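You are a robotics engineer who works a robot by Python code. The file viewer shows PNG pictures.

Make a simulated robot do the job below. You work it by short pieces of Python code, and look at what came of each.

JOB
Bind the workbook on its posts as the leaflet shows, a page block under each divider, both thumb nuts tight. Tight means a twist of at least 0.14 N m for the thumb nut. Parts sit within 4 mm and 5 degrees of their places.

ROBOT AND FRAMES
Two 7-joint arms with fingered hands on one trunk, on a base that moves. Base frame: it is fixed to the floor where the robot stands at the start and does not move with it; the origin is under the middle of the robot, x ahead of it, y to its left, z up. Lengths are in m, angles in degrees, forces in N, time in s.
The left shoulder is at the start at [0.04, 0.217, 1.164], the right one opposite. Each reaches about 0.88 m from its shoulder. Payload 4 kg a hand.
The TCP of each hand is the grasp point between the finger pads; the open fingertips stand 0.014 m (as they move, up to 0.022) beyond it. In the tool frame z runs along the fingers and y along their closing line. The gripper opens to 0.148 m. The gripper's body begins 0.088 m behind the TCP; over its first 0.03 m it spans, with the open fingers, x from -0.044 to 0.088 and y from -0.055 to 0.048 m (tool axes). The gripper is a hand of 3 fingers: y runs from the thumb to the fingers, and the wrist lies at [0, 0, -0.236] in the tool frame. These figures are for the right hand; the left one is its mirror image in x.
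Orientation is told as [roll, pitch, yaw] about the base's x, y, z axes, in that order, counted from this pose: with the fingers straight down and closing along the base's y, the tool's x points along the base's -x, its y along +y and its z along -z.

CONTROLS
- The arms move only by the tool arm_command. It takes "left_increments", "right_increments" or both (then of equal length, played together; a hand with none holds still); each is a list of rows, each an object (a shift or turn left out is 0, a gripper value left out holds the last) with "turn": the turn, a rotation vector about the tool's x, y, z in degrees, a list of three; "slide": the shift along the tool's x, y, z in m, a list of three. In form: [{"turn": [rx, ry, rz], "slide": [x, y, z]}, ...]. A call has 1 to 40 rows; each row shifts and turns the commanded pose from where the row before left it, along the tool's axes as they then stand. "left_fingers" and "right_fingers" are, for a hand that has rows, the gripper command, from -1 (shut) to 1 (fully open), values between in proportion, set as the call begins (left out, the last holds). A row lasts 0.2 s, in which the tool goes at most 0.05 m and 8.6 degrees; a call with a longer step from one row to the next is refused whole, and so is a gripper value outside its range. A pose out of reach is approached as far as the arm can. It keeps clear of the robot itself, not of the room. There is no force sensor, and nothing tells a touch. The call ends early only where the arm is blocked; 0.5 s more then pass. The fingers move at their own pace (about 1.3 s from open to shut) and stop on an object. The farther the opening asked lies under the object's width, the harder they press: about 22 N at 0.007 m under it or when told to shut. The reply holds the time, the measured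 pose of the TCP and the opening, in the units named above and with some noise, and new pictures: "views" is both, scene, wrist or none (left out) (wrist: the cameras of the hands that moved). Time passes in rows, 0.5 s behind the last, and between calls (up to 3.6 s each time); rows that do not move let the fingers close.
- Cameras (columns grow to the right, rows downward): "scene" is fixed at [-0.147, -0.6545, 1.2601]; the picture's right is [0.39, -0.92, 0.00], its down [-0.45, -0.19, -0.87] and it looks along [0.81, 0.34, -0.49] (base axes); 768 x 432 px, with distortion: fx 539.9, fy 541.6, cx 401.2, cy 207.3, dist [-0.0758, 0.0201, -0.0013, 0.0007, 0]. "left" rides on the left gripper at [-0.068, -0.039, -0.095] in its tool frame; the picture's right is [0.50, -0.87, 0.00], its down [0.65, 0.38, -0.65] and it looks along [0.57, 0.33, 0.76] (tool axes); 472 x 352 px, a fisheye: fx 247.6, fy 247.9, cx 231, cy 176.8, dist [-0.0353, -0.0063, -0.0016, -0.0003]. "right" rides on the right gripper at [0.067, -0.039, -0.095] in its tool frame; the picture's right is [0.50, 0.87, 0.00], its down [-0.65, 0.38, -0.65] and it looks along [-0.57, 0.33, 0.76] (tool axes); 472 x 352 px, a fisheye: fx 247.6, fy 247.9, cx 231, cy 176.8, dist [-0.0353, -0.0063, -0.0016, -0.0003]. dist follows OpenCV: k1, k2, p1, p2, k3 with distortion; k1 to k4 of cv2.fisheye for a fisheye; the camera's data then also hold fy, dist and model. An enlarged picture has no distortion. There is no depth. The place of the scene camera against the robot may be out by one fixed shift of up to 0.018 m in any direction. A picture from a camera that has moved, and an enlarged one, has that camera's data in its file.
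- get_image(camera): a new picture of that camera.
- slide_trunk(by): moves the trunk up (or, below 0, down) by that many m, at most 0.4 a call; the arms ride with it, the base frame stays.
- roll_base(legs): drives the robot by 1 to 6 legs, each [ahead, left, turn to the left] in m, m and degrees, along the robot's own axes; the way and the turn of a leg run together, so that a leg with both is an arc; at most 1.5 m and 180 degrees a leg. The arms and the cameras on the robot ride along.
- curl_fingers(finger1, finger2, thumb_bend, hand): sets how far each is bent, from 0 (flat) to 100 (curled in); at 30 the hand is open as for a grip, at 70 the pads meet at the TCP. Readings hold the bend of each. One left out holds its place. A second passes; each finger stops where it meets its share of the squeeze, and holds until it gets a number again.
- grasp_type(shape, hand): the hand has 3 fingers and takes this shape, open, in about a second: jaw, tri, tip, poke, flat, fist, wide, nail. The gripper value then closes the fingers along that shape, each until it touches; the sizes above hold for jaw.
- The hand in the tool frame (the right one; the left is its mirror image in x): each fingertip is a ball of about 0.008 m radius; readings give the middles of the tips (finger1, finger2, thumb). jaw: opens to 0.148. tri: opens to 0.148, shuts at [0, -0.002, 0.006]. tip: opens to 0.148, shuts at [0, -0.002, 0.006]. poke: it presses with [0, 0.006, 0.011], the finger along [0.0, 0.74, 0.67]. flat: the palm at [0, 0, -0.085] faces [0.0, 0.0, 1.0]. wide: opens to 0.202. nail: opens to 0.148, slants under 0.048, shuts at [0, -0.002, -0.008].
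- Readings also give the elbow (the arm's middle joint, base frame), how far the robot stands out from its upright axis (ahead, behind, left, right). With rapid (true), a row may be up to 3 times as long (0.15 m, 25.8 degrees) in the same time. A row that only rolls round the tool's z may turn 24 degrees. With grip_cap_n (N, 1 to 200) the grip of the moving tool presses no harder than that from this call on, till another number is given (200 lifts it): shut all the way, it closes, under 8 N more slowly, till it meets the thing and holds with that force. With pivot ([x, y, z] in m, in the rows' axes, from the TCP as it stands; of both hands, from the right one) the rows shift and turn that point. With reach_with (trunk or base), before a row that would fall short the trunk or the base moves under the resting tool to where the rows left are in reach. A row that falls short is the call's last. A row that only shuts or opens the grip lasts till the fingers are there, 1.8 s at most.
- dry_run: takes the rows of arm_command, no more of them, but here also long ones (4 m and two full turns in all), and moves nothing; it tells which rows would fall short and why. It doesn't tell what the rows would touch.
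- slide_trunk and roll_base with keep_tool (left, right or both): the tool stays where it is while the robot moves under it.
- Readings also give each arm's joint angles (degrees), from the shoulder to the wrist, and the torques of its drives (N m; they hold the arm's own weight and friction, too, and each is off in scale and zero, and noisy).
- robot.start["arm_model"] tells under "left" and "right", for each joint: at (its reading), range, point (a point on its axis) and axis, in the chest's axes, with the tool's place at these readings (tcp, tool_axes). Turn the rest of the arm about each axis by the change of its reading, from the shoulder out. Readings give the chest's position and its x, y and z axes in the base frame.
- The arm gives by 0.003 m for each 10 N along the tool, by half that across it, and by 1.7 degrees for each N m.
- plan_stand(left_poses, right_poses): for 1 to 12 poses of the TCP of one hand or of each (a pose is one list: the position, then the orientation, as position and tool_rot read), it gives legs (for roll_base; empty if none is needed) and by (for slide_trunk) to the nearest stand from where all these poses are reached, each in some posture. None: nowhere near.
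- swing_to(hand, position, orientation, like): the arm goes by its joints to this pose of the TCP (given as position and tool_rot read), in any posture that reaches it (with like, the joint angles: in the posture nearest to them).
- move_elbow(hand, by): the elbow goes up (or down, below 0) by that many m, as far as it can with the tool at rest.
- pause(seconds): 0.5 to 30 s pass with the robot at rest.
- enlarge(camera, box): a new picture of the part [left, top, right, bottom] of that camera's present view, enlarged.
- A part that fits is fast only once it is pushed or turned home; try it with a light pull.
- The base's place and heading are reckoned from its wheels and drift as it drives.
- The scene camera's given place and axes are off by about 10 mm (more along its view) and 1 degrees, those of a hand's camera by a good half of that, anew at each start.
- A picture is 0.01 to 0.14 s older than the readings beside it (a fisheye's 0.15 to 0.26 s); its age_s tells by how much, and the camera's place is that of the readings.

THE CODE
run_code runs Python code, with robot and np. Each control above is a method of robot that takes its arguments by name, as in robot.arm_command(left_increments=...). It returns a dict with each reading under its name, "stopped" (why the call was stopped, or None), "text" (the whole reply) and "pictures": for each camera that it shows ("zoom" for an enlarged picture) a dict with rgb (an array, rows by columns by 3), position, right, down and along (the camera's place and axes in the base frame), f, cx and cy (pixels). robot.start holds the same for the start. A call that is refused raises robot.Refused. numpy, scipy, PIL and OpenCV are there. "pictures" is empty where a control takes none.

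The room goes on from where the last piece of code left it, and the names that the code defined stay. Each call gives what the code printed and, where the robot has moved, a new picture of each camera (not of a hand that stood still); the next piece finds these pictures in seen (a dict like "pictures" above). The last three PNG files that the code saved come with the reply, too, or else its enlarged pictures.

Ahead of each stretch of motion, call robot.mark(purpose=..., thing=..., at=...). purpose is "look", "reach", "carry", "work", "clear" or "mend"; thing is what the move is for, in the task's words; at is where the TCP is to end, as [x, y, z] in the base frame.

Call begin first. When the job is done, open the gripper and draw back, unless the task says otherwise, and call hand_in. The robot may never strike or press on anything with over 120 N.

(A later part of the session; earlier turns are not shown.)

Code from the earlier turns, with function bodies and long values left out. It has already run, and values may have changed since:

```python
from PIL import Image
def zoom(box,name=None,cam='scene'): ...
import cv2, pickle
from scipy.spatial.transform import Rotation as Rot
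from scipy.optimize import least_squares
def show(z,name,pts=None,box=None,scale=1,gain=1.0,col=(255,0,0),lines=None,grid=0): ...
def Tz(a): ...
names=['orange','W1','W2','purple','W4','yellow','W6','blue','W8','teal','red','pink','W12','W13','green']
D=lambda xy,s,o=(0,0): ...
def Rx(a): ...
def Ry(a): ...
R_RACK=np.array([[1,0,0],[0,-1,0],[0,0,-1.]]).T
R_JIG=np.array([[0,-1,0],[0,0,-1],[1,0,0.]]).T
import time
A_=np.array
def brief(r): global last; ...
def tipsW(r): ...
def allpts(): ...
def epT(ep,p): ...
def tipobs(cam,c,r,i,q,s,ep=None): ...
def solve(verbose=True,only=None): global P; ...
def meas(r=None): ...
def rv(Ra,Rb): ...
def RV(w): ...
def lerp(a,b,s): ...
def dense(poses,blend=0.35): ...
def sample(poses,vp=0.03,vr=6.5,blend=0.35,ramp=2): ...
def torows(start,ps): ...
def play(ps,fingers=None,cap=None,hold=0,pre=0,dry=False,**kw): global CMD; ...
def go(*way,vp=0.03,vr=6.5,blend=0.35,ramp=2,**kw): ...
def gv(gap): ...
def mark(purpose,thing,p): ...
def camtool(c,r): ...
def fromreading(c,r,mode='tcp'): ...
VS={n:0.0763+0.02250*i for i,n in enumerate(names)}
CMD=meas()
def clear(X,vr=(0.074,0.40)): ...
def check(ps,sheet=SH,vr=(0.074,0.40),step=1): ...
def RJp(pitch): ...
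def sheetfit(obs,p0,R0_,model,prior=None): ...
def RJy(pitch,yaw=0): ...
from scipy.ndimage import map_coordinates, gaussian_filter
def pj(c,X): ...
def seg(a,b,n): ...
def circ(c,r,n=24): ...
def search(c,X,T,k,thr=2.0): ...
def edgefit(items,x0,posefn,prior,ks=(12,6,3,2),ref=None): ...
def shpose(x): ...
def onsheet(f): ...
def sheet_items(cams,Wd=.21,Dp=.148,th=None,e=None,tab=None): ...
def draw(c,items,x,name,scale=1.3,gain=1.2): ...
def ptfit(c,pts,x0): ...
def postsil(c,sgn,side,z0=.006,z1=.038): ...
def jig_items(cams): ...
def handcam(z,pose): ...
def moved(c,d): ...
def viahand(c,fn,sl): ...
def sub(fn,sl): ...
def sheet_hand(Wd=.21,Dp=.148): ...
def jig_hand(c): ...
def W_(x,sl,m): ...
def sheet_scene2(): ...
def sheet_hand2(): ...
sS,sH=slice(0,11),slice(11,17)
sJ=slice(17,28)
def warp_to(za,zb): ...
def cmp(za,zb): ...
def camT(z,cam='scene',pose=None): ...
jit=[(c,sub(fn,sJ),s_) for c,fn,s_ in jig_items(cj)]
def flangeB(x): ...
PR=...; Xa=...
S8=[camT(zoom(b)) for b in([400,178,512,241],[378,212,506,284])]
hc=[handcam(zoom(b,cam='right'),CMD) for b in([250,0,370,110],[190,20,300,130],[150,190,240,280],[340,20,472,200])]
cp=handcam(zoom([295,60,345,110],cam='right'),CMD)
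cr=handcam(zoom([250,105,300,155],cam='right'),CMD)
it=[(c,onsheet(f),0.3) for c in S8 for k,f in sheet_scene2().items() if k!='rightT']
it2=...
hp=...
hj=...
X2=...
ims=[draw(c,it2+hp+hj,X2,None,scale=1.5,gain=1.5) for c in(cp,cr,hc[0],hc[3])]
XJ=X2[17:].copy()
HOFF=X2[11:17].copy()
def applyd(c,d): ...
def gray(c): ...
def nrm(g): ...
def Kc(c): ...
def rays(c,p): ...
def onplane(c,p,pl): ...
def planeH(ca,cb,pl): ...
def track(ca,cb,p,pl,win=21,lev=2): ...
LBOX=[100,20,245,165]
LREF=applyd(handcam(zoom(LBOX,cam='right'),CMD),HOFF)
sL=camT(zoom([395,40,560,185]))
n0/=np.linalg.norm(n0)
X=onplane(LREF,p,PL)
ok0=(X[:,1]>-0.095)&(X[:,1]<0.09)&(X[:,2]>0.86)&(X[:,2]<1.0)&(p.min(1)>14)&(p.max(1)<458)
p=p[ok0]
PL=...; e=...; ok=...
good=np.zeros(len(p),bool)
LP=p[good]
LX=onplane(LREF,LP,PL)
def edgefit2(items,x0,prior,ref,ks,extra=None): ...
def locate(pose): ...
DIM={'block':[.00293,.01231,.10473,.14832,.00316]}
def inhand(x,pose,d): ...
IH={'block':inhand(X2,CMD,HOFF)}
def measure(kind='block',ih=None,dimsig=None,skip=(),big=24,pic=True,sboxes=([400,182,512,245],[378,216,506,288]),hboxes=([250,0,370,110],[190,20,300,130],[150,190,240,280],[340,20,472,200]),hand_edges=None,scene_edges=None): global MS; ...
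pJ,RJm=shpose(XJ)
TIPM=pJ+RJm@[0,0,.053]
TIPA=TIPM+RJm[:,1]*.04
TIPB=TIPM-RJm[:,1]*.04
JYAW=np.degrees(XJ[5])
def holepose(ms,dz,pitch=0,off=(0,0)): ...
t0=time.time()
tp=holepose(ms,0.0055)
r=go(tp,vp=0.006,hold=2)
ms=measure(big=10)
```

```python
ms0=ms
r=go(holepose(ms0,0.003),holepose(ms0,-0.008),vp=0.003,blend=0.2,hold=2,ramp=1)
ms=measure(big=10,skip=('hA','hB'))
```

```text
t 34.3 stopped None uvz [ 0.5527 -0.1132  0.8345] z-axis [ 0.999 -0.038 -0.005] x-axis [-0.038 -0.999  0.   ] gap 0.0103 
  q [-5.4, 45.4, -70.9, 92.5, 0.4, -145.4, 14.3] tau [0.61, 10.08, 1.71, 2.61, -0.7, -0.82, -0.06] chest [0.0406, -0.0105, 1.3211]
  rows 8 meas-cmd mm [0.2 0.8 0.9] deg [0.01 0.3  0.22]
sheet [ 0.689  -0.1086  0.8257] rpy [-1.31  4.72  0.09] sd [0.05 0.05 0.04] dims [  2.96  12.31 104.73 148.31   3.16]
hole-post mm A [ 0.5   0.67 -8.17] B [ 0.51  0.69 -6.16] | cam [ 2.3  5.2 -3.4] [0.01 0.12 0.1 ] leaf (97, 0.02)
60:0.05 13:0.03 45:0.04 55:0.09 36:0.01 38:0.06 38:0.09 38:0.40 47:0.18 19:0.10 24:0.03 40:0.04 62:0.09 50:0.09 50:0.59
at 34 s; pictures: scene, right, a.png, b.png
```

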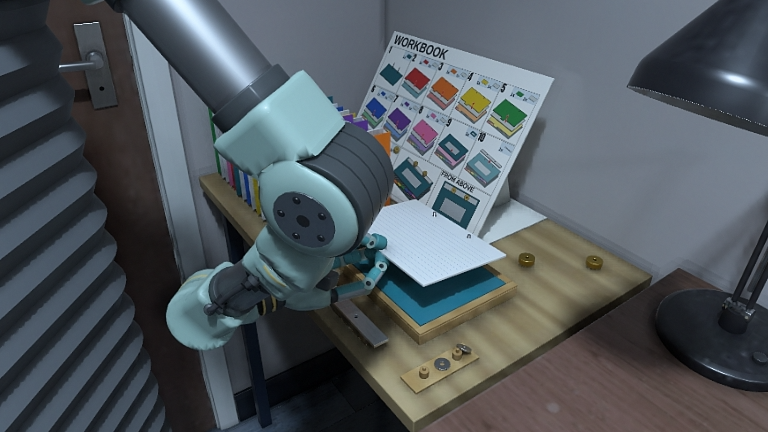

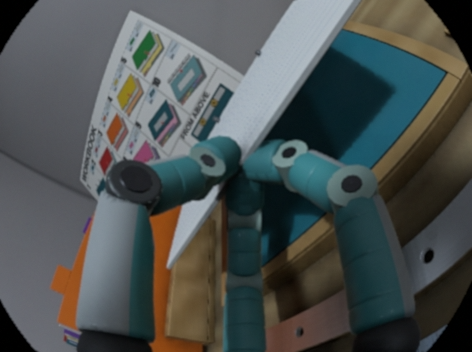

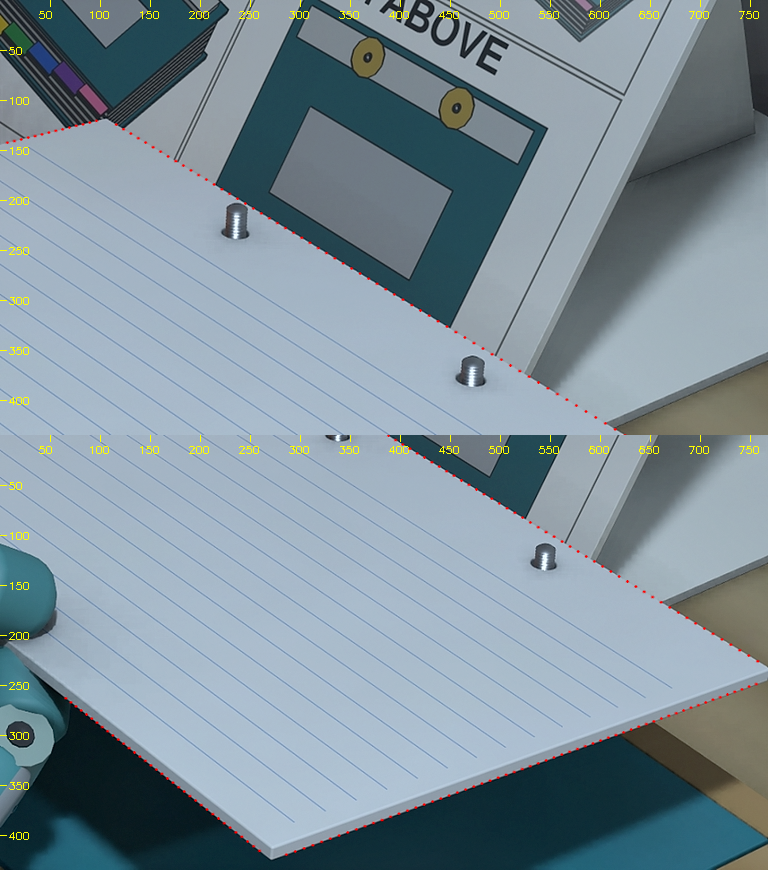

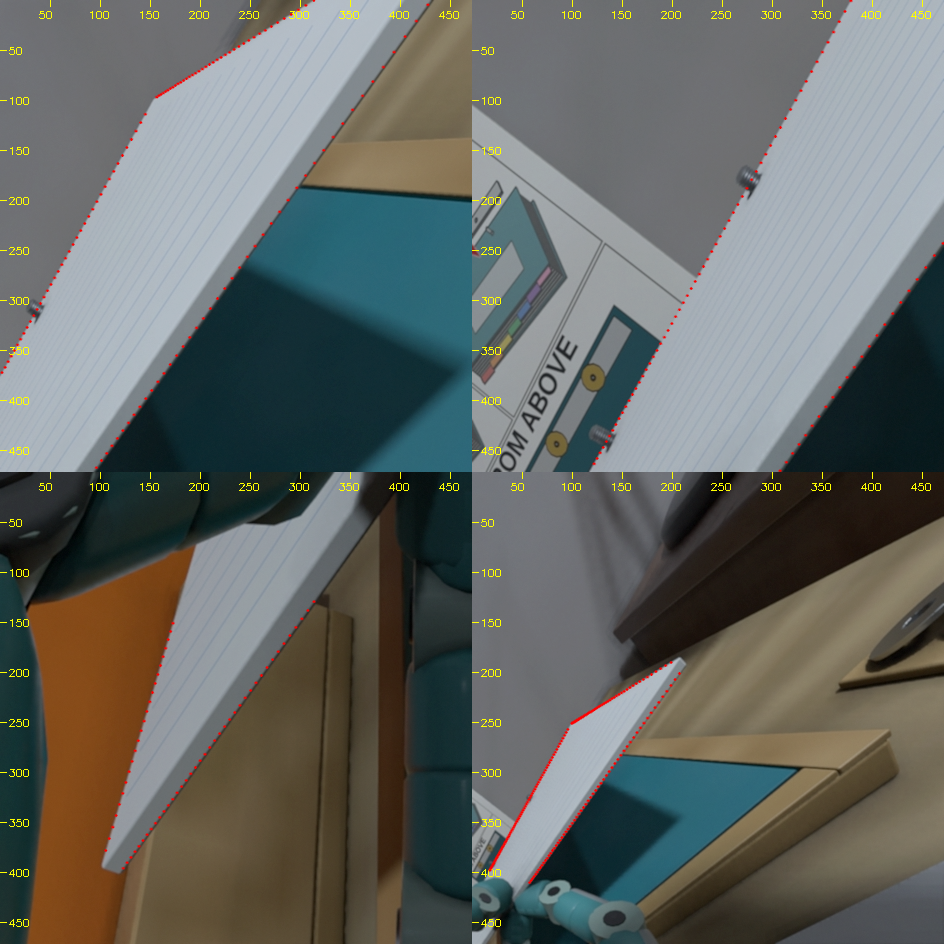

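```python
off=(-0.0002,-0.0002)
a=holepose(ms0,-0.022,pitch=2,off=off); b=holepose(ms0,-0.046,pitch=7,off=off)
print(a[0],b[0])
r=go(a,b,vp=0.006,vr=1.5,blend=0.4,ramp=1,hold=1)
z=zoom([320,190,530,340]); show(z,'a.png',gain=1.3,scale=1.3)
```

```text
[ 0.5526 -0.1142  0.8243] [ 0.5541 -0.1141  0.8119]
t 35.9 stopped None uvz [ 0.554  -0.1132  0.8124] z-axis [ 0.992 -0.042 -0.122] x-axis [-0.042 -0.999  0.005] gap 0.0103 
  q [-3.3, 46.7, -73.8, 94.1, 2.7, -139.4, 11.4] tau [1.43, 11.43, 1.22, 2.57, -0.58, -0.71, -0.02] chest [0.0408, -0.0105, 1.3211]
  rows 7 meas-cmd mm [-0.1  0.9  0.5] deg [-0.    0.01  0.01]
at 36 s; pictures: scene, right, a.png
```

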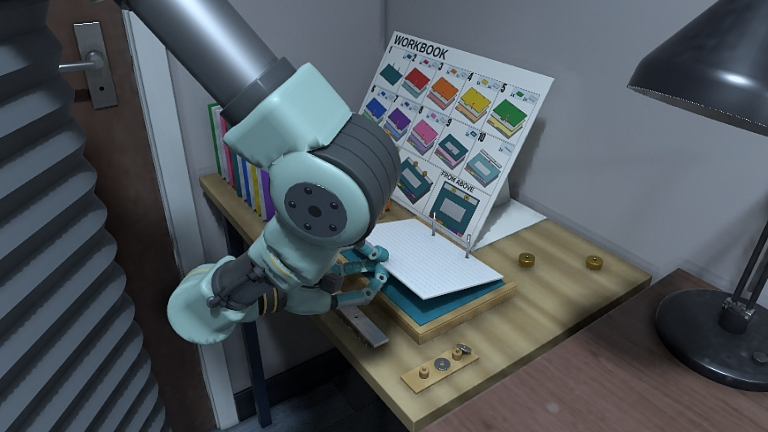

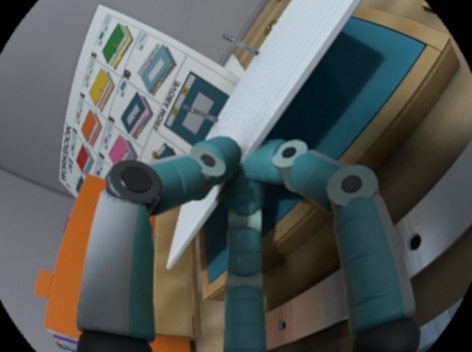

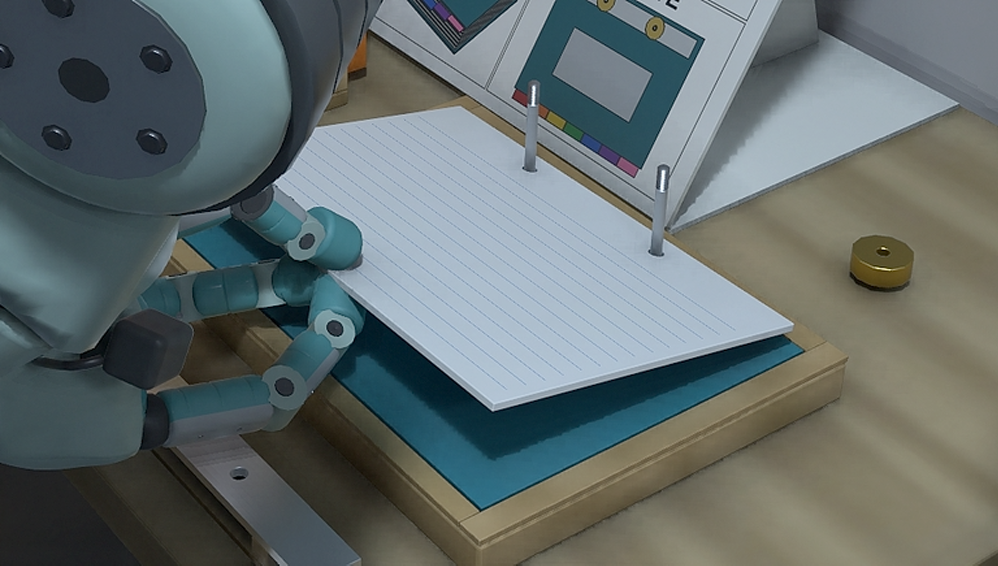

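```python
from scipy.interpolate import BSpline
print(IH['block'][0],np.degrees(Rot.from_matrix(IH['block'][1]@R_JIG).as_rotvec()))
def P5(a): return A_(a[:3],float),Rx(a[5] if len(a)>5 else 0)@Tz(a[3])@R_JIG@Rx(-a[4])
def to5(pose):
    x=pose[1][:,0]; psi=np.degrees(np.arctan2(x[0],-x[1])); z=Tz(-psi)@pose[1][:,2]
    return np.r_[pose[0],psi,np.degrees(np.arctan2(-z[2],z[0])),0]
def spline(ctrl,n=60,k=3,start=None):
    c=A_([list(a)+[0]*(6-len(a)) for a in ctrl],float); m_=len(c); k=min(k,m_-1)
    t=np.r_[[0]*k,np.linspace(0,1,m_-k+1),[1]*k]; ps=[P5(a) for a in BSpline(t,c,k)(np.linspace(0,1,n))]
    if start is not None:   # fade out any mismatch with the true start pose
        w=rv(ps[0][1],start[1]); dp=start[0]-ps[0][0]
        ps=[(p+dp*max(0,1-i/15),R@RV(w*max(0,1-i/15))) for i,(p,R) in enumerate(ps)]
    return ps
def dense(poses,blend=0.35):
    if blend is None: return poses
    n=len(poses); bl=[blend]*(n-2) if np.isscalar(blend) else blend
    out=[poses[0]]; a=poses[0]
    for i in range(1,n-1):
        b=bl[i-1]; b0,b1=(b,b) if np.isscalar(b) else b
        s=lerp(poses[i],poses[i-1],b0); e=lerp(poses[i],poses[i+1],b1)
        out+=[lerp(a,s,t) for t in np.linspace(0,1,25)[1:]]
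        out+=[lerp(lerp(s,poses[i],t),lerp(poses[i],e,t),t) for t in np.linspace(0,1,25)[1:]]; a=e
    out+=[lerp(a,poses[-1],t) for t in np.linspace(0,1,25)[1:]]
    return out
def retract():
    p,R=CMD; return [(p+[-0.004,0,0],R),(p+[-0.011,0,0.0005],R),(p+[-0.021,0,0.002],R)]
def toRack(start,u,v,z,tilt=0):
    s=to5(start)
    ctrl=[s,s+[-0.008,0,0.025,3,4,0],[0.57,s[1]+0.0,0.93,35,35,0],[0.62,min(v,0.0),1.0,68,62,0],[u,v,z+0.05,90,90,tilt],[u,v,z,90,90,tilt]]
    return sample(spline(ctrl,start=start),vp=0.04,vr=7.5,blend=None)
VC={n:VS[n]-0.0033 for n in names}
rt=retract(); ps=rt+toRack(rt[-1],0.513,VC['red']-0.0035,0.955)
check(ps,sheet=None,step=2); r=play(ps,dry=True)
```

```text
[-0.0056  0.0042  0.1341] [-4.5763 -2.6068 -1.3481]
0 [ 0.55  -0.114  0.812] [ 0.99 -0.04 -0.12]  hand [ 0.132  0.178  0.127 -0.019  0.491] wr-sh 0.49
2 [ 0.533 -0.114  0.814] [ 0.99 -0.04 -0.12]  hand [ 0.133  0.193  0.143 -0.017  0.491] wr-sh 0.48
4 [ 0.533 -0.114  0.839] [ 0.98  0.05 -0.21]  hand [0.137 0.205 0.144 0.013 0.501] wr-sh 0.44
6 [ 0.545 -0.11   0.875] [ 0.9   0.24 -0.36]  hand [0.141 0.211 0.137 0.057 0.505] wr-sh 0.38
8 [ 0.56  -0.101  0.907] [ 0.77  0.39 -0.5 ]  hand [0.14  0.213 0.133 0.098 0.504] wr-sh 0.35
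10 [ 0.577 -0.084  0.936] [ 0.61  0.49 -0.63]  hand [0.136 0.214 0.136 0.137 0.494] wr-sh 0.33
12 [ 0.59  -0.05   0.961] [ 0.42  0.52 -0.74]  hand [0.118 0.216 0.147 0.168 0.462] wr-sh 0.33
14 [0.592 0.007 0.981] [ 0.25  0.47 -0.85]  hand [0.071 0.216 0.166 0.188 0.402] wr-sh 0.34
16 [0.579 0.083 0.993] [ 0.12  0.36 -0.93]  hand [0.047 0.227 0.215 0.199 0.316] wr-sh 0.36
18 [0.558 0.159 0.997] [ 0.05  0.23 -0.97]  hand [0.051 0.244 0.276 0.203 0.23 ] wr-sh 0.39
20 [0.534 0.235 0.993] [ 0.01  0.1  -0.99]  hand [0.046 0.261 0.343 0.198 0.146] wr-sh 0.45
22 [0.514 0.291 0.967] [ 0.    0.01 -1.  ]  hand [0.02  0.261 0.387 0.172 0.086] wr-sh 0.50
23 [0.513 0.294 0.955] [ 0.  0. -1.]  hand [0.008 0.255 0.385 0.16  0.082] wr-sh 0.51
24 rows: every row is in reach
right fingertips at the last pose, as now bent (base frame): [[0.593, -0.023, 0.953], [0.585, -0.018, 0.953], [0.597, -0.008, 0.952]]
at 36 s; pictures: scene
```

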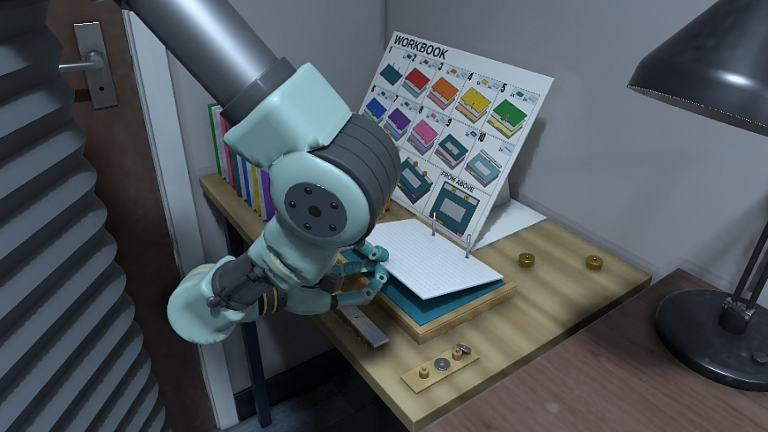

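```python
mark('clear','page block',rt[-1][0])
r=play(rt,fingers=gv(0.016),pre=1)
z=zoom([320,190,530,340]); show(z,'a.png',gain=1.3,scale=1.3)
```

```text
t 37.7 stopped None uvz [ 0.5317 -0.114   0.8145] z-axis [ 0.992 -0.044 -0.12 ] x-axis [-0.044 -0.999  0.007] gap 0.0143 
  q [-6.1, 45.1, -72.1, 95.5, 2.0, -142.5, 11.7] tau [-0.56, 9.42, 2.1, 1.99, -0.57, -0.58, -0.05] chest [0.0403, -0.0103, 1.3211]
  rows 4 meas-cmd mm [-1.4  0.2  0.6] deg [-0.11 -0.09 -0.09]
at 38 s; pictures: scene, right, a.png
```

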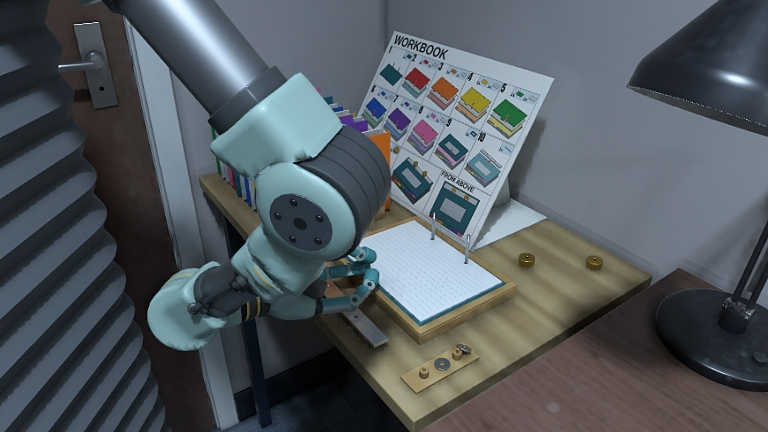

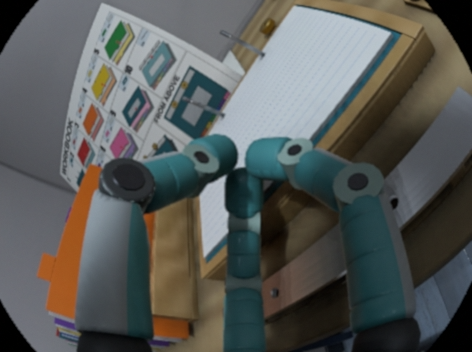

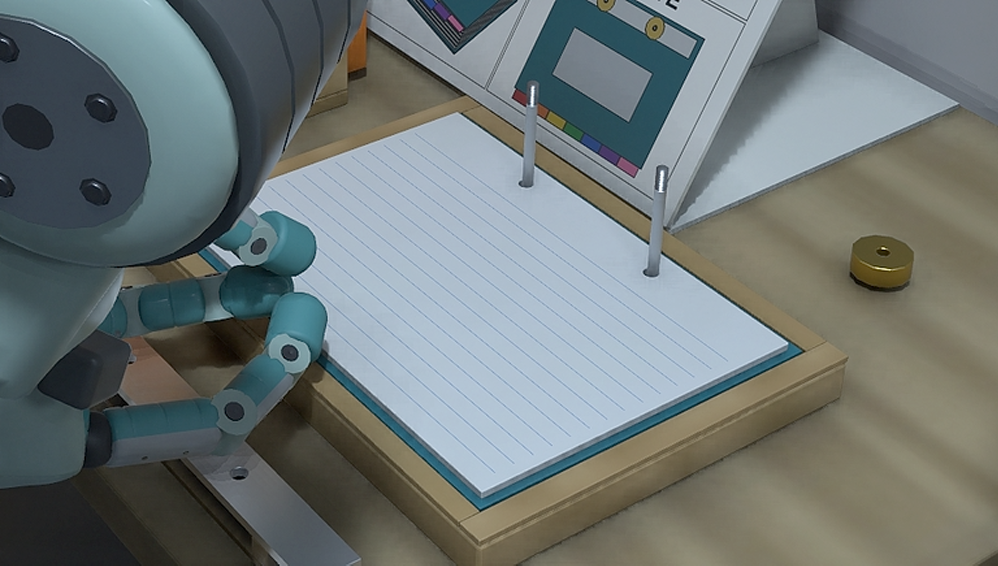

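```python
mark('reach','red divider',[0.5135,VC['red']-0.0028,0.926])
ps=toRack(CMD,0.5135,VC['red']-0.0028,0.953)
r=play(ps,fingers=gv(0.012),hold=2); print(r['right_fingertips'])
zh=zoom([170,90,310,230],cam='right'); z=zoom([190,55,318,135])
show(z,'a.png',gain=1.4,scale=1.3,grid=50); show(zh,'c.png',gain=1.6,scale=2,grid=50)
```

```text
t 42.6 stopped None uvz [0.5118 0.2944 0.9533] z-axis [-0.    -0.002 -1.   ] x-axis [ 1.    -0.003  0.   ] gap 0.0121 
  q [58.4, 28.5, -62.3, 89.8, 105.5, -124.4, -125.8] tau [16.67, 1.34, 6.02, 1.92, -0.12, 0.25, -0.07] chest [0.0428, -0.0101, 1.3198]
  rows 23 meas-cmd mm [-1.7 -0.8  0.3] deg [-0.1  0.  -0.2]
[[0.012, 0.0066, 0.0063], [-0.0119, 0.0073, 0.0055], [0.0, -0.0143, 0.0061]]
at 43 s; pictures: scene, right, a.png, c.png
```

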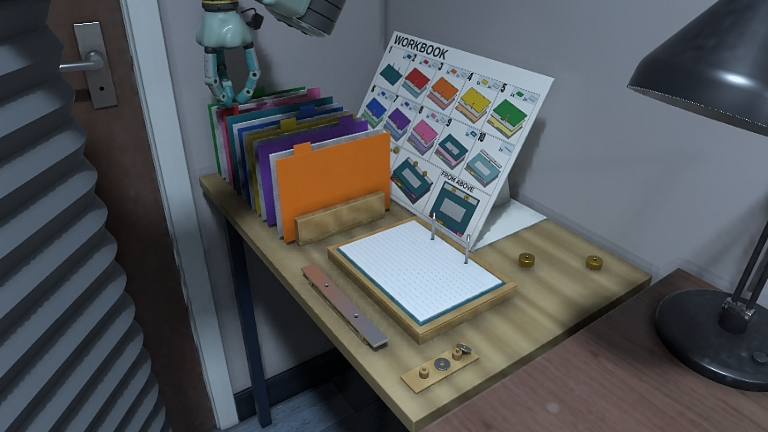

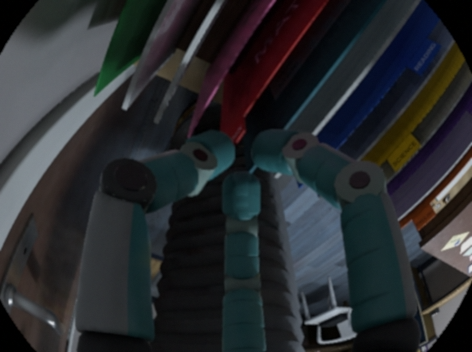

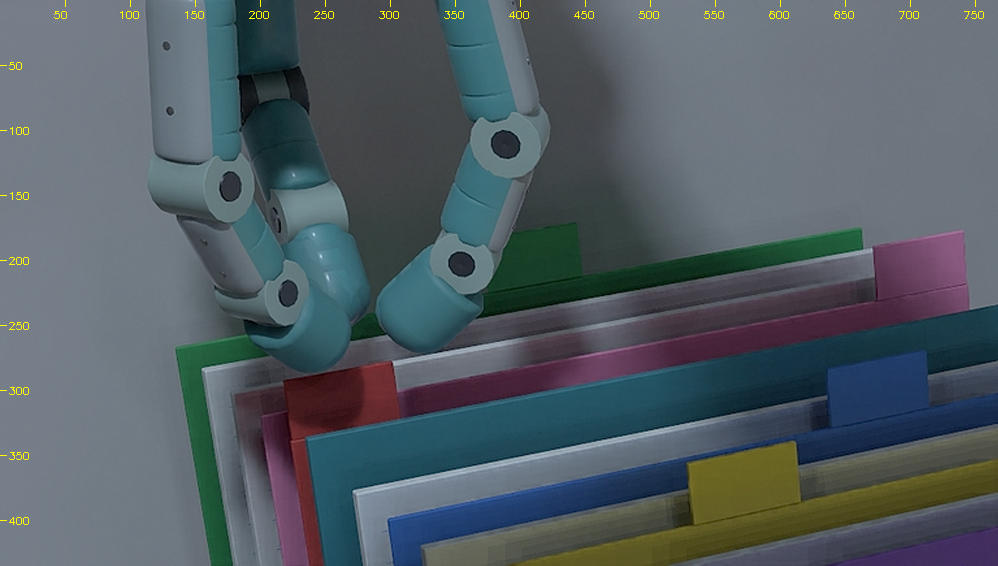

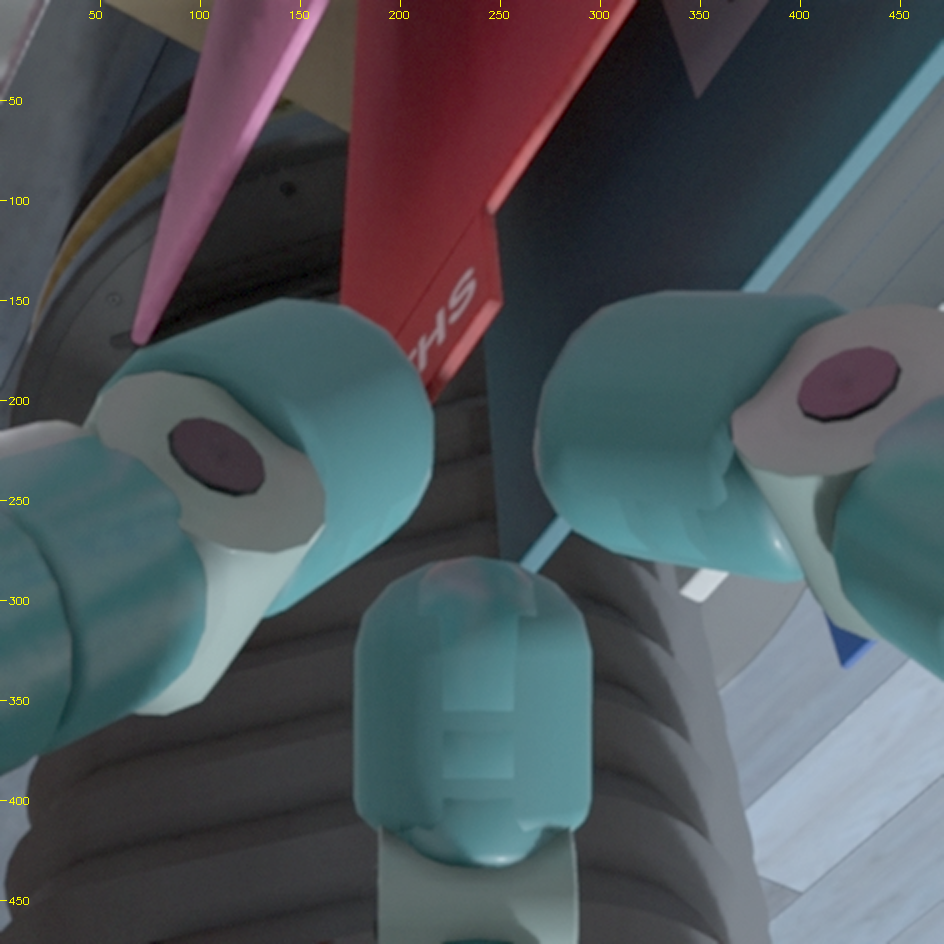

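```python
ch=handcam(zh,CMD)
def hit(c,q,z): d=rays(c,A_([q],float))[0]; return c['o']+d*(z-c['o'][2])/d[2]
for nm,q,zz in[('tab far top',(500,301),.933),('tab far bottom',(493,211),.917),('red edge',(632,0),.917),('pink nt',(142,345),.917),('W8 nt',(690,597),.917),('blue nt',(844,668),.917),('teal edge',(930,60),.925)]:
    print(nm,hit(ch,D(q,2),zz)-CMD[0])
```

```text
tab far top [ 0.012   0.0061 -0.02  ]
tab far bottom [ 0.0119  0.0059 -0.036 ]
red edge [ 0.0336  0.0061 -0.036 ]
pink nt [-0.0169  0.0276 -0.036 ]
W8 nt [-0.0166 -0.0377 -0.036 ]
blue nt [-0.0166 -0.0596 -0.036 ]
teal edge [ 0.0435 -0.0146 -0.028 ]
at 43 s; pictures: none, as the robot has not moved
```

```python
ug,vg=0.5125,VC['red']-0.0024
r=go(([ug,vg,0.926],R_RACK),vp=0.009,ramp=1)
r=play([CMD],fingers=-1,hold=2); print(r['right_fingertips'])
BOXS=[205,70,333,150]; z0=zoom(BOXS); zh0=zoom([190,0,380,190],cam='right')
mark('carry','red divider',[0.54,-0.02,0.85])
r=go(([ug,vg,0.942],R_RACK),vp=0.008,ramp=1,hold=1); print(r['right_fingertips'])
z=zoom(BOXS); zh=zoom([190,0,380,190],cam='right')
show(z0,'a.png',gain=1.4,scale=1.3,grid=50); show(z,'b.png',gain=1.4,scale=1.3,grid=50); Image.fromarray(np.hstack([show(a,None,gain=1.6,scale=1.4,grid=50) for a in(zh0,zh)])).save('c.png')
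```

```text
t 44.0 stopped None uvz [0.511  0.2963 0.9269] z-axis [-0.    -0.002 -1.   ] x-axis [ 1.    -0.003  0.   ] gap 0.0121 
  q [55.3, 27.5, -61.4, 87.7, 100.5, -121.5, -129.4] tau [16.77, 1.35, 5.66, 2.21, -0.15, 0.24, 0.0] chest [0.0429, -0.0098, 1.3198]
  rows 5 meas-cmd mm [-1.5  0.7  0.9] deg [-0.1  0.  -0.2]
t 45.8 stopped None uvz [0.5107 0.2975 0.927 ] z-axis [ 0.  0. -1.] x-axis [ 1.    -0.003  0.   ] gap 0.0004 
  q [55.3, 27.4, -61.4, 87.6, 100.4, -121.4, -129.4] tau [17.51, 2.89, 5.68, 1.98, -0.05, 0.15, -0.05] chest [0.0429, -0.0097, 1.3198]
  rows 3 meas-cmd mm [-1.8  1.9  1. ] deg [ 0.   0.  -0.2]
[[0.0052, 0.004, 0.0049], [-0.0051, 0.0039, 0.0047], [0.0, -0.0077, 0.0047]]
t 47.0 stopped None uvz [0.5135 0.2957 0.9421] z-axis [ 0.  0. -1.] x-axis [ 1.    -0.003  0.   ] gap 0.0004 
  q [57.2, 28.2, -62.0, 88.7, 103.2, -122.9, -127.7] tau [17.84, 3.1, 6.22, 2.78, 0.06, 0.02, 0.02] chest [0.043, -0.0097, 1.3198]
  rows 5 meas-cmd mm [1.  0.1 0.1] deg [ 0.   0.  -0.2]
[[0.0052, 0.004, 0.0049], [-0.0051, 0.0039, 0.0047], [0.0, -0.0077, 0.0047]]
at 47 s; pictures: scene, right, a.png, b.png, c.png
```

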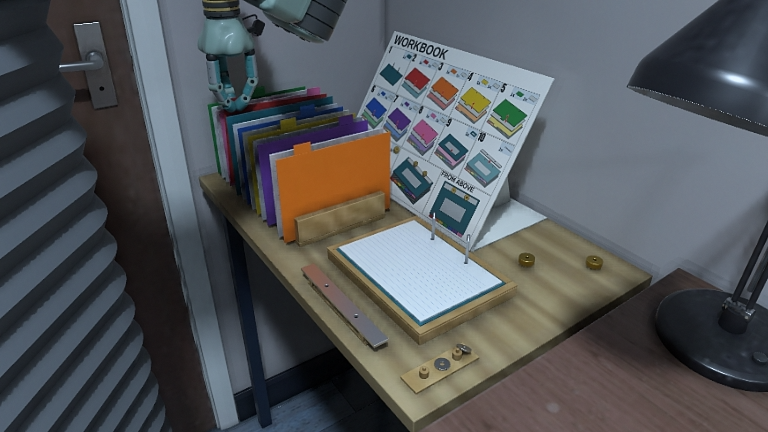

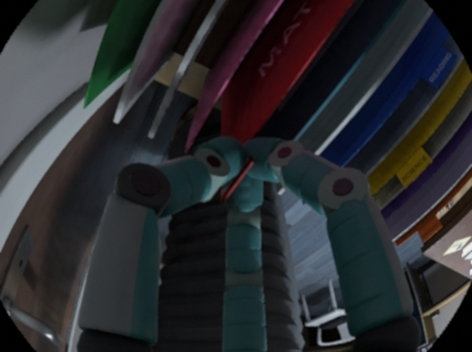

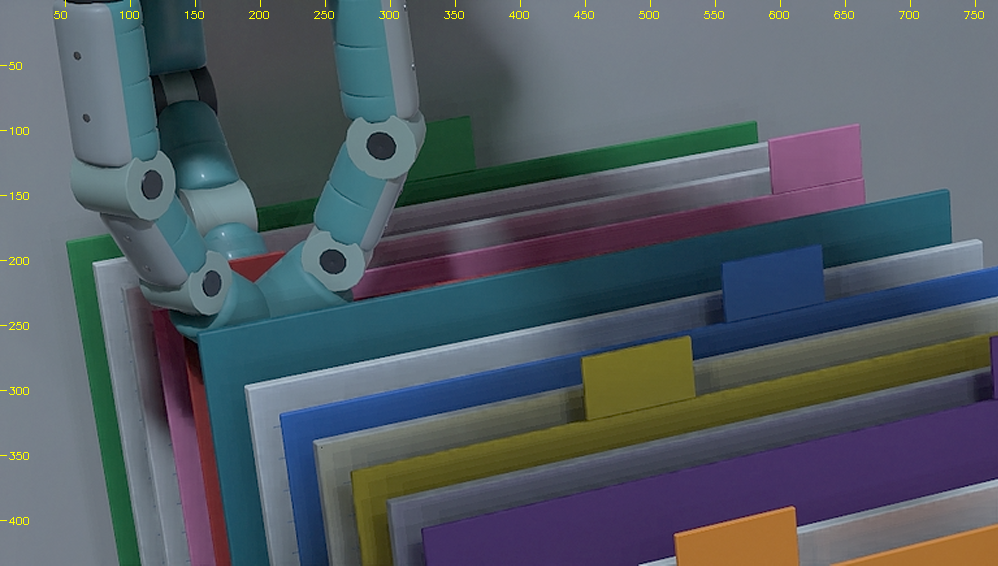

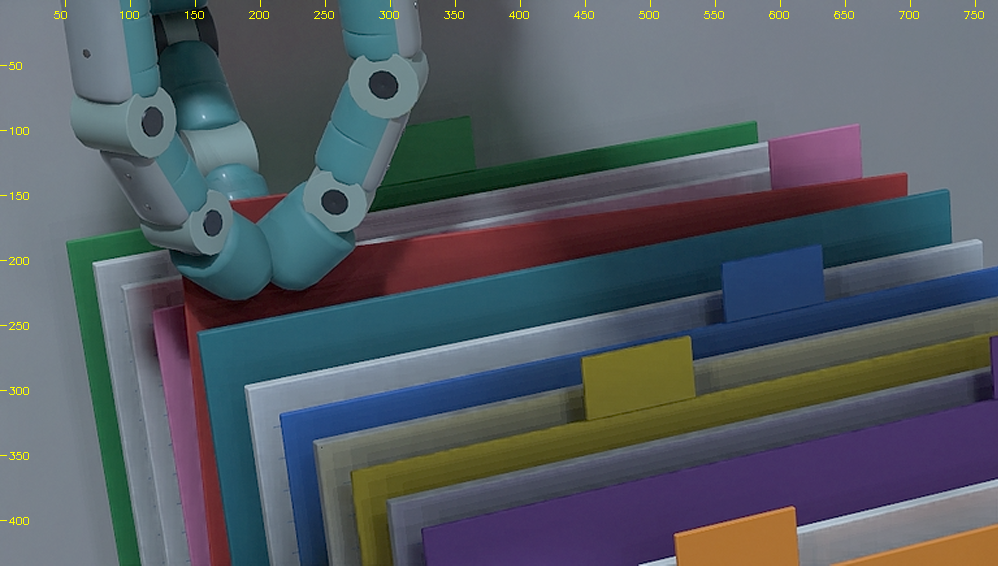

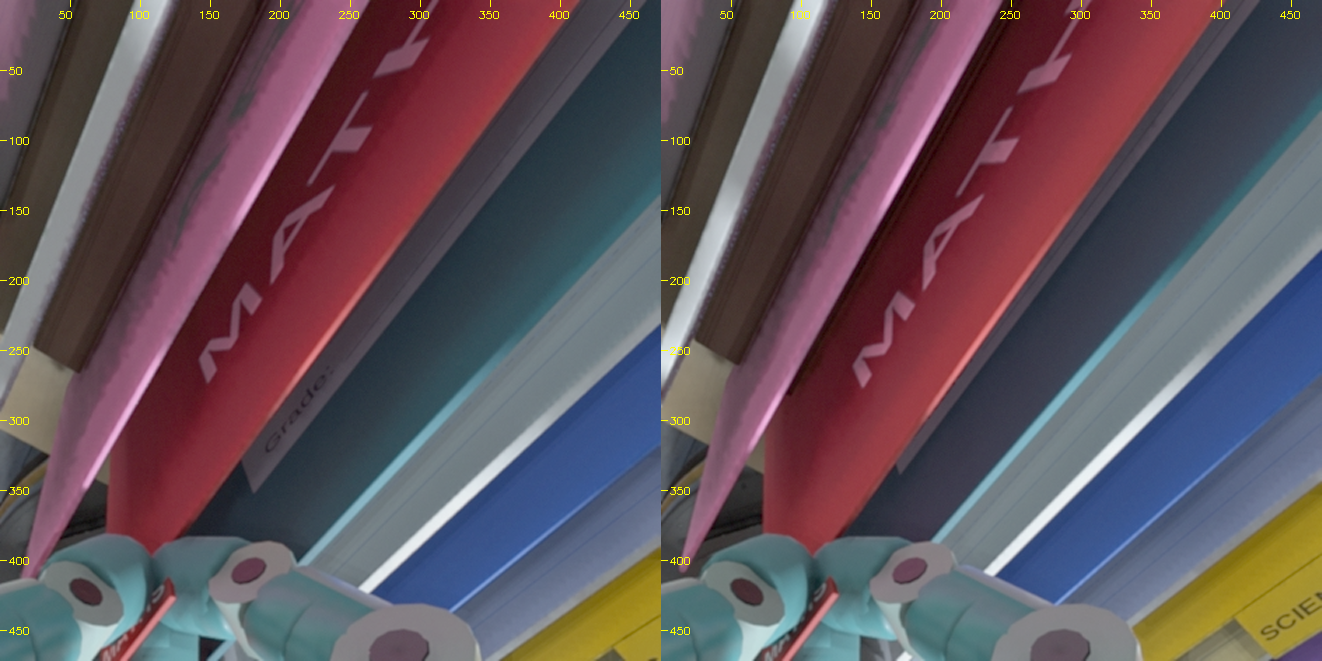

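```python
r=robot.pause(seconds=1.0); brief(r)
z1=zoom(BOXS); zh1=zoom([190,0,380,190],cam='right')
show(z1,'b.png',gain=1.4,scale=1.3,grid=50); Image.fromarray(np.hstack([show(a,None,gain=1.6,scale=1.4,grid=50) for a in(zh,zh1)])).save('c.png')
```

```text
t 48.0 stopped None uvz [0.5136 0.2957 0.9422] z-axis [ 0.  0. -1.] x-axis [ 1.    -0.003  0.   ] gap 0.0004 
  q [57.2, 28.2, -62.0, 88.7, 103.2, -122.9, -127.7] tau [17.34, 1.91, 6.15, 2.44, -0.09, 0.25, -0.09] chest [0.043, -0.0097, 1.3198]
at 48 s; pictures: scene, b.png, c.png
```

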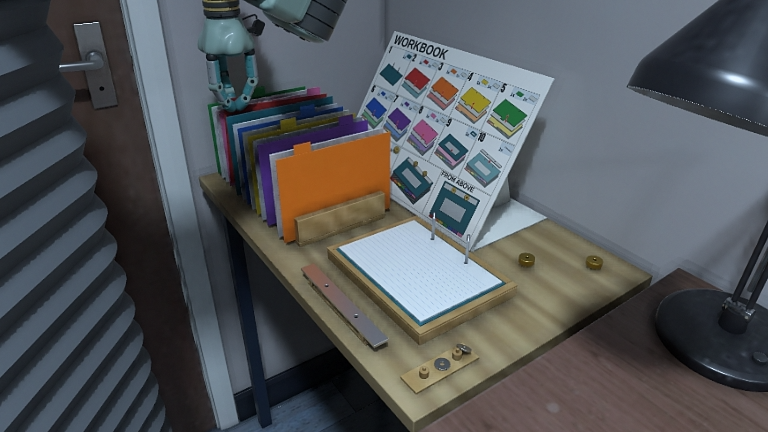

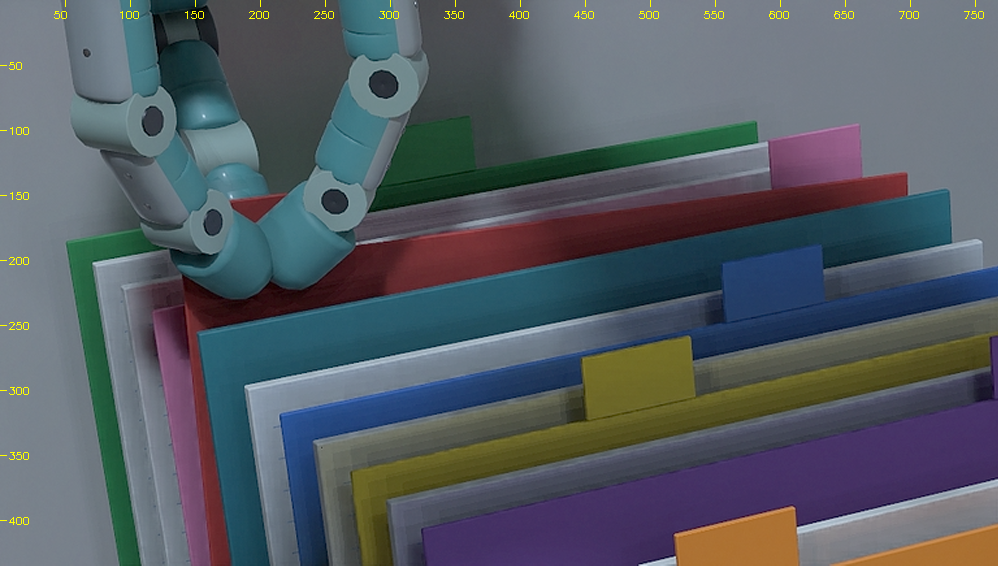

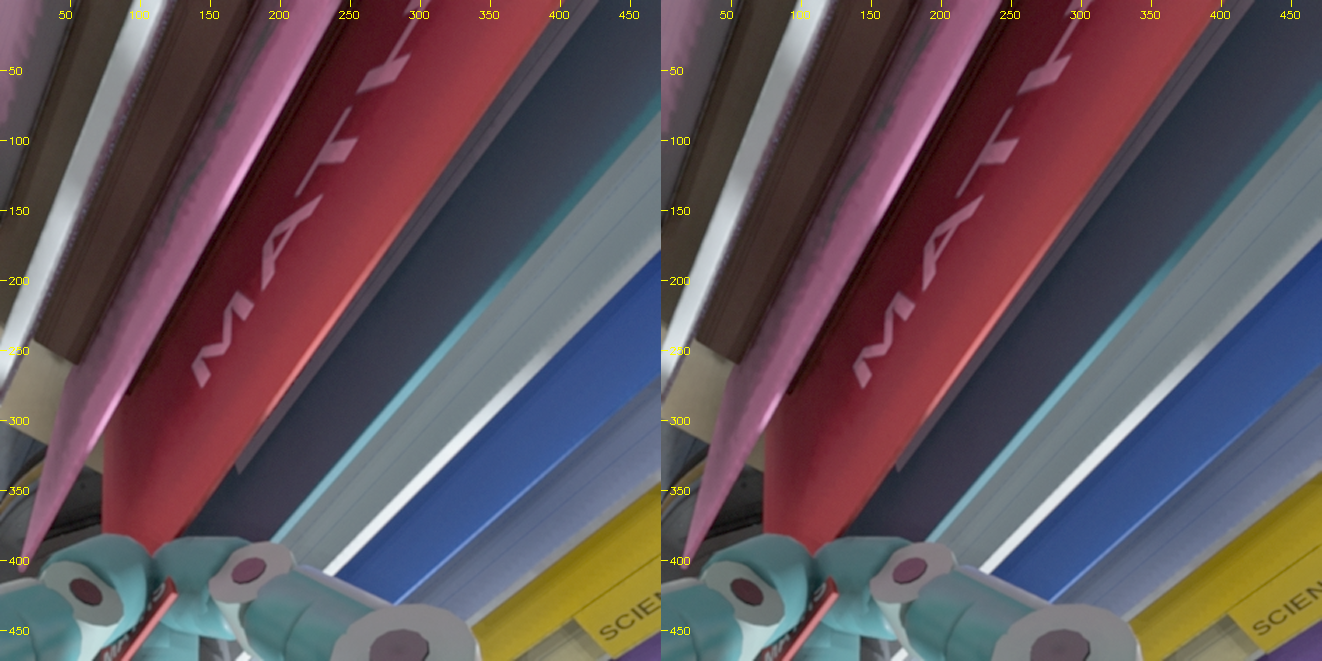

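```python
def sheetpts(x0,z0,sag=0,W=.21,Dp=.148): 
    X=np.array([[x0+x,-0.003,z0+z] for x in np.linspace(-W/2,W/2,22) for z in np.linspace(0,Dp,12)]); return X@Ry(-sag).T
def carry(start,goal5,ztop,vp=0.036,vr=7,tilt=0,zlift=None):
    s=to5(start); g=A_(goal5,float); u,v=s[:2]
    ctrl=[[u,v,s[2],90,90],[u,v,ztop-0.06,90,90],[u,v,ztop-0.02,90,90],[u,v,ztop+0.005,90,90],[(u+0.61)/2,(v+g[1])/2,ztop+0.02,78,78],[0.615,g[1]-0.0,ztop-0.07,48,56],[0.59,g[1]-0.005,0.95,15,28],[g[0],g[1],g[2]+0.02,g[3],g[4]],list(g)]
    return sample(spline(ctrl,n=90,start=start),vp=vp,vr=vr,blend=None)
SHr=sheetpts(.087,.009,2.7)
ps=carry(CMD,[0.541,-0.027,0.868,-2.4,0],1.13); check(ps,SHr,step=1); r=play(ps,dry=True)
```

```text
0 [0.512 0.296 0.954] [ 0. -0. -1.] sheet [0.    0.05  0.371 0.007 0.139] hand [0.007 0.255 0.386 0.159 0.08 ] wr-sh 0.51
1 [0.512 0.296 0.978] [ 0. -0. -1.] sheet [0.    0.061 0.371 0.03  0.139] hand [0.031 0.269 0.396 0.182 0.08 ] wr-sh 0.50
2 [0.512 0.296 1.013] [ 0.  0. -1.] sheet [0.    0.078 0.371 0.066 0.139] hand [0.066 0.29  0.414 0.218 0.08 ] wr-sh 0.49
3 [0.512 0.296 1.049] [ 0. -0. -1.] sheet [0.    0.095 0.374 0.101 0.139] hand [0.102 0.312 0.431 0.253 0.08 ] wr-sh 0.49
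4 [0.512 0.296 1.084] [ 0.  0. -1.] sheet [0.    0.111 0.38  0.137 0.139] hand [0.137 0.337 0.451 0.289 0.08 ] wr-sh 0.49
5 [0.513 0.294 1.119] [ 0.  0. -1.] sheet [0.021 0.127 0.388 0.172 0.141] hand [0.172 0.362 0.47  0.324 0.083] wr-sh 0.49
6 [0.522 0.264 1.134] [ 0.    0.04 -1.  ] sheet [0.036 0.126 0.365 0.188 0.164] hand [0.187 0.366 0.455 0.339 0.114] wr-sh 0.46
7 [0.532 0.23  1.139] [ 0.01  0.09 -1.  ] sheet [0.042 0.12  0.336 0.193 0.189] hand [0.192 0.361 0.432 0.344 0.15 ] wr-sh 0.44
8 [0.543 0.196 1.14 ] [ 0.02  0.13 -0.99] sheet [0.044 0.11  0.306 0.195 0.214] hand [0.193 0.354 0.408 0.345 0.187] wr-sh 0.41
9 [0.553 0.162 1.138] [ 0.04  0.18 -0.98] sheet [0.044 0.1   0.276 0.194 0.239] hand [0.191 0.343 0.382 0.342 0.224] wr-sh 0.39
10 [0.564 0.129 1.131] [ 0.07  0.24 -0.97] sheet [0.04  0.087 0.246 0.19  0.262] hand [0.185 0.331 0.356 0.336 0.261] wr-sh 0.37
11 [0.574 0.097 1.121] [ 0.11  0.29 -0.95] sheet [0.034 0.072 0.217 0.183 0.285] hand [0.175 0.315 0.329 0.326 0.298] wr-sh 0.35
12 [0.584 0.066 1.107] [ 0.16  0.34 -0.93] sheet [0.025 0.057 0.189 0.173 0.306] hand [0.161 0.298 0.301 0.313 0.335] wr-sh 0.33
13 [0.592 0.039 1.091] [ 0.23  0.38 -0.9 ] sheet [0.016 0.042 0.165 0.163 0.325] hand [0.149 0.282 0.276 0.298 0.364] wr-sh 0.32
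14 [0.598 0.017 1.075] [ 0.3   0.41 -0.86] sheet [0.007 0.03  0.146 0.152 0.34 ] hand [0.139 0.266 0.253 0.281 0.387] wr-sh 0.30
15 [0.602 0.    1.058] [ 0.38  0.42 -0.82] sheet [0.    0.02  0.13  0.142 0.353] hand [0.132 0.252 0.232 0.265 0.405] wr-sh 0.29
16 [ 0.603 -0.012  1.041] [ 0.46  0.43 -0.78] sheet [0.    0.013 0.118 0.132 0.364] hand [0.126 0.241 0.214 0.248 0.419] wr-sh 0.28
17 [ 0.603 -0.02   1.023] [ 0.55  0.42 -0.73] sheet [0.008 0.008 0.108 0.124 0.372] hand [0.117 0.232 0.197 0.23  0.426] wr-sh 0.28
18 [ 0.6   -0.026  1.006] [ 0.63  0.39 -0.67] sheet [0.016 0.01  0.099 0.116 0.38 ] hand [0.106 0.226 0.182 0.211 0.429] wr-sh 0.27
19 [ 0.596 -0.029  0.99 ] [ 0.71  0.36 -0.6 ] sheet [0.023 0.019 0.091 0.11  0.387] hand [0.096 0.221 0.17  0.189 0.43 ] wr-sh 0.28
20 [ 0.591 -0.03   0.973] [ 0.78  0.32 -0.53] sheet [0.03  0.027 0.082 0.106 0.394] hand [0.081 0.218 0.16  0.167 0.428] wr-sh 0.28
21 [ 0.584 -0.03   0.957] [ 0.85  0.27 -0.46] sheet [0.038 0.037 0.074 0.103 0.402] hand [0.07  0.216 0.152 0.146 0.426] wr-sh 0.30
22 [ 0.576 -0.03   0.942] [ 0.9   0.21 -0.37] sheet [0.047 0.047 0.067 0.102 0.41 ] hand [0.063 0.215 0.148 0.125 0.423] wr-sh 0.32
23 [ 0.568 -0.029  0.927] [ 0.95  0.15 -0.28] sheet [0.055 0.058 0.061 0.102 0.419] hand [0.058 0.215 0.144 0.105 0.42 ] wr-sh 0.35
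24 [ 0.559 -0.029  0.912] [ 0.98  0.08 -0.19] sheet [0.065 0.07  0.056 0.102 0.428] hand [0.053 0.216 0.142 0.085 0.417] wr-sh 0.38
25 [ 0.55  -0.028  0.895] [ 1.    0.02 -0.09] sheet [0.074 0.082 0.051 0.102 0.438] hand [0.049 0.217 0.142 0.063 0.413] wr-sh 0.42
26 [ 0.543 -0.027  0.879] [ 1.   -0.03 -0.02] sheet [0.08  0.089 0.045 0.098 0.444] hand [0.046 0.216 0.143 0.045 0.407] wr-sh 0.45
27 [ 0.541 -0.027  0.868] [ 1.   -0.04  0.  ] sheet [0.082 0.088 0.037 0.09  0.446] hand [0.045 0.213 0.142 0.032 0.404] wr-sh 0.47
28 rows: every row is in reach
right fingertips at the last pose, as now bent (base frame): [[0.448, -0.312, 0.864], [0.454, -0.304, 0.864], [0.451, -0.308, 0.876]]
at 48 s; pictures: scene
```

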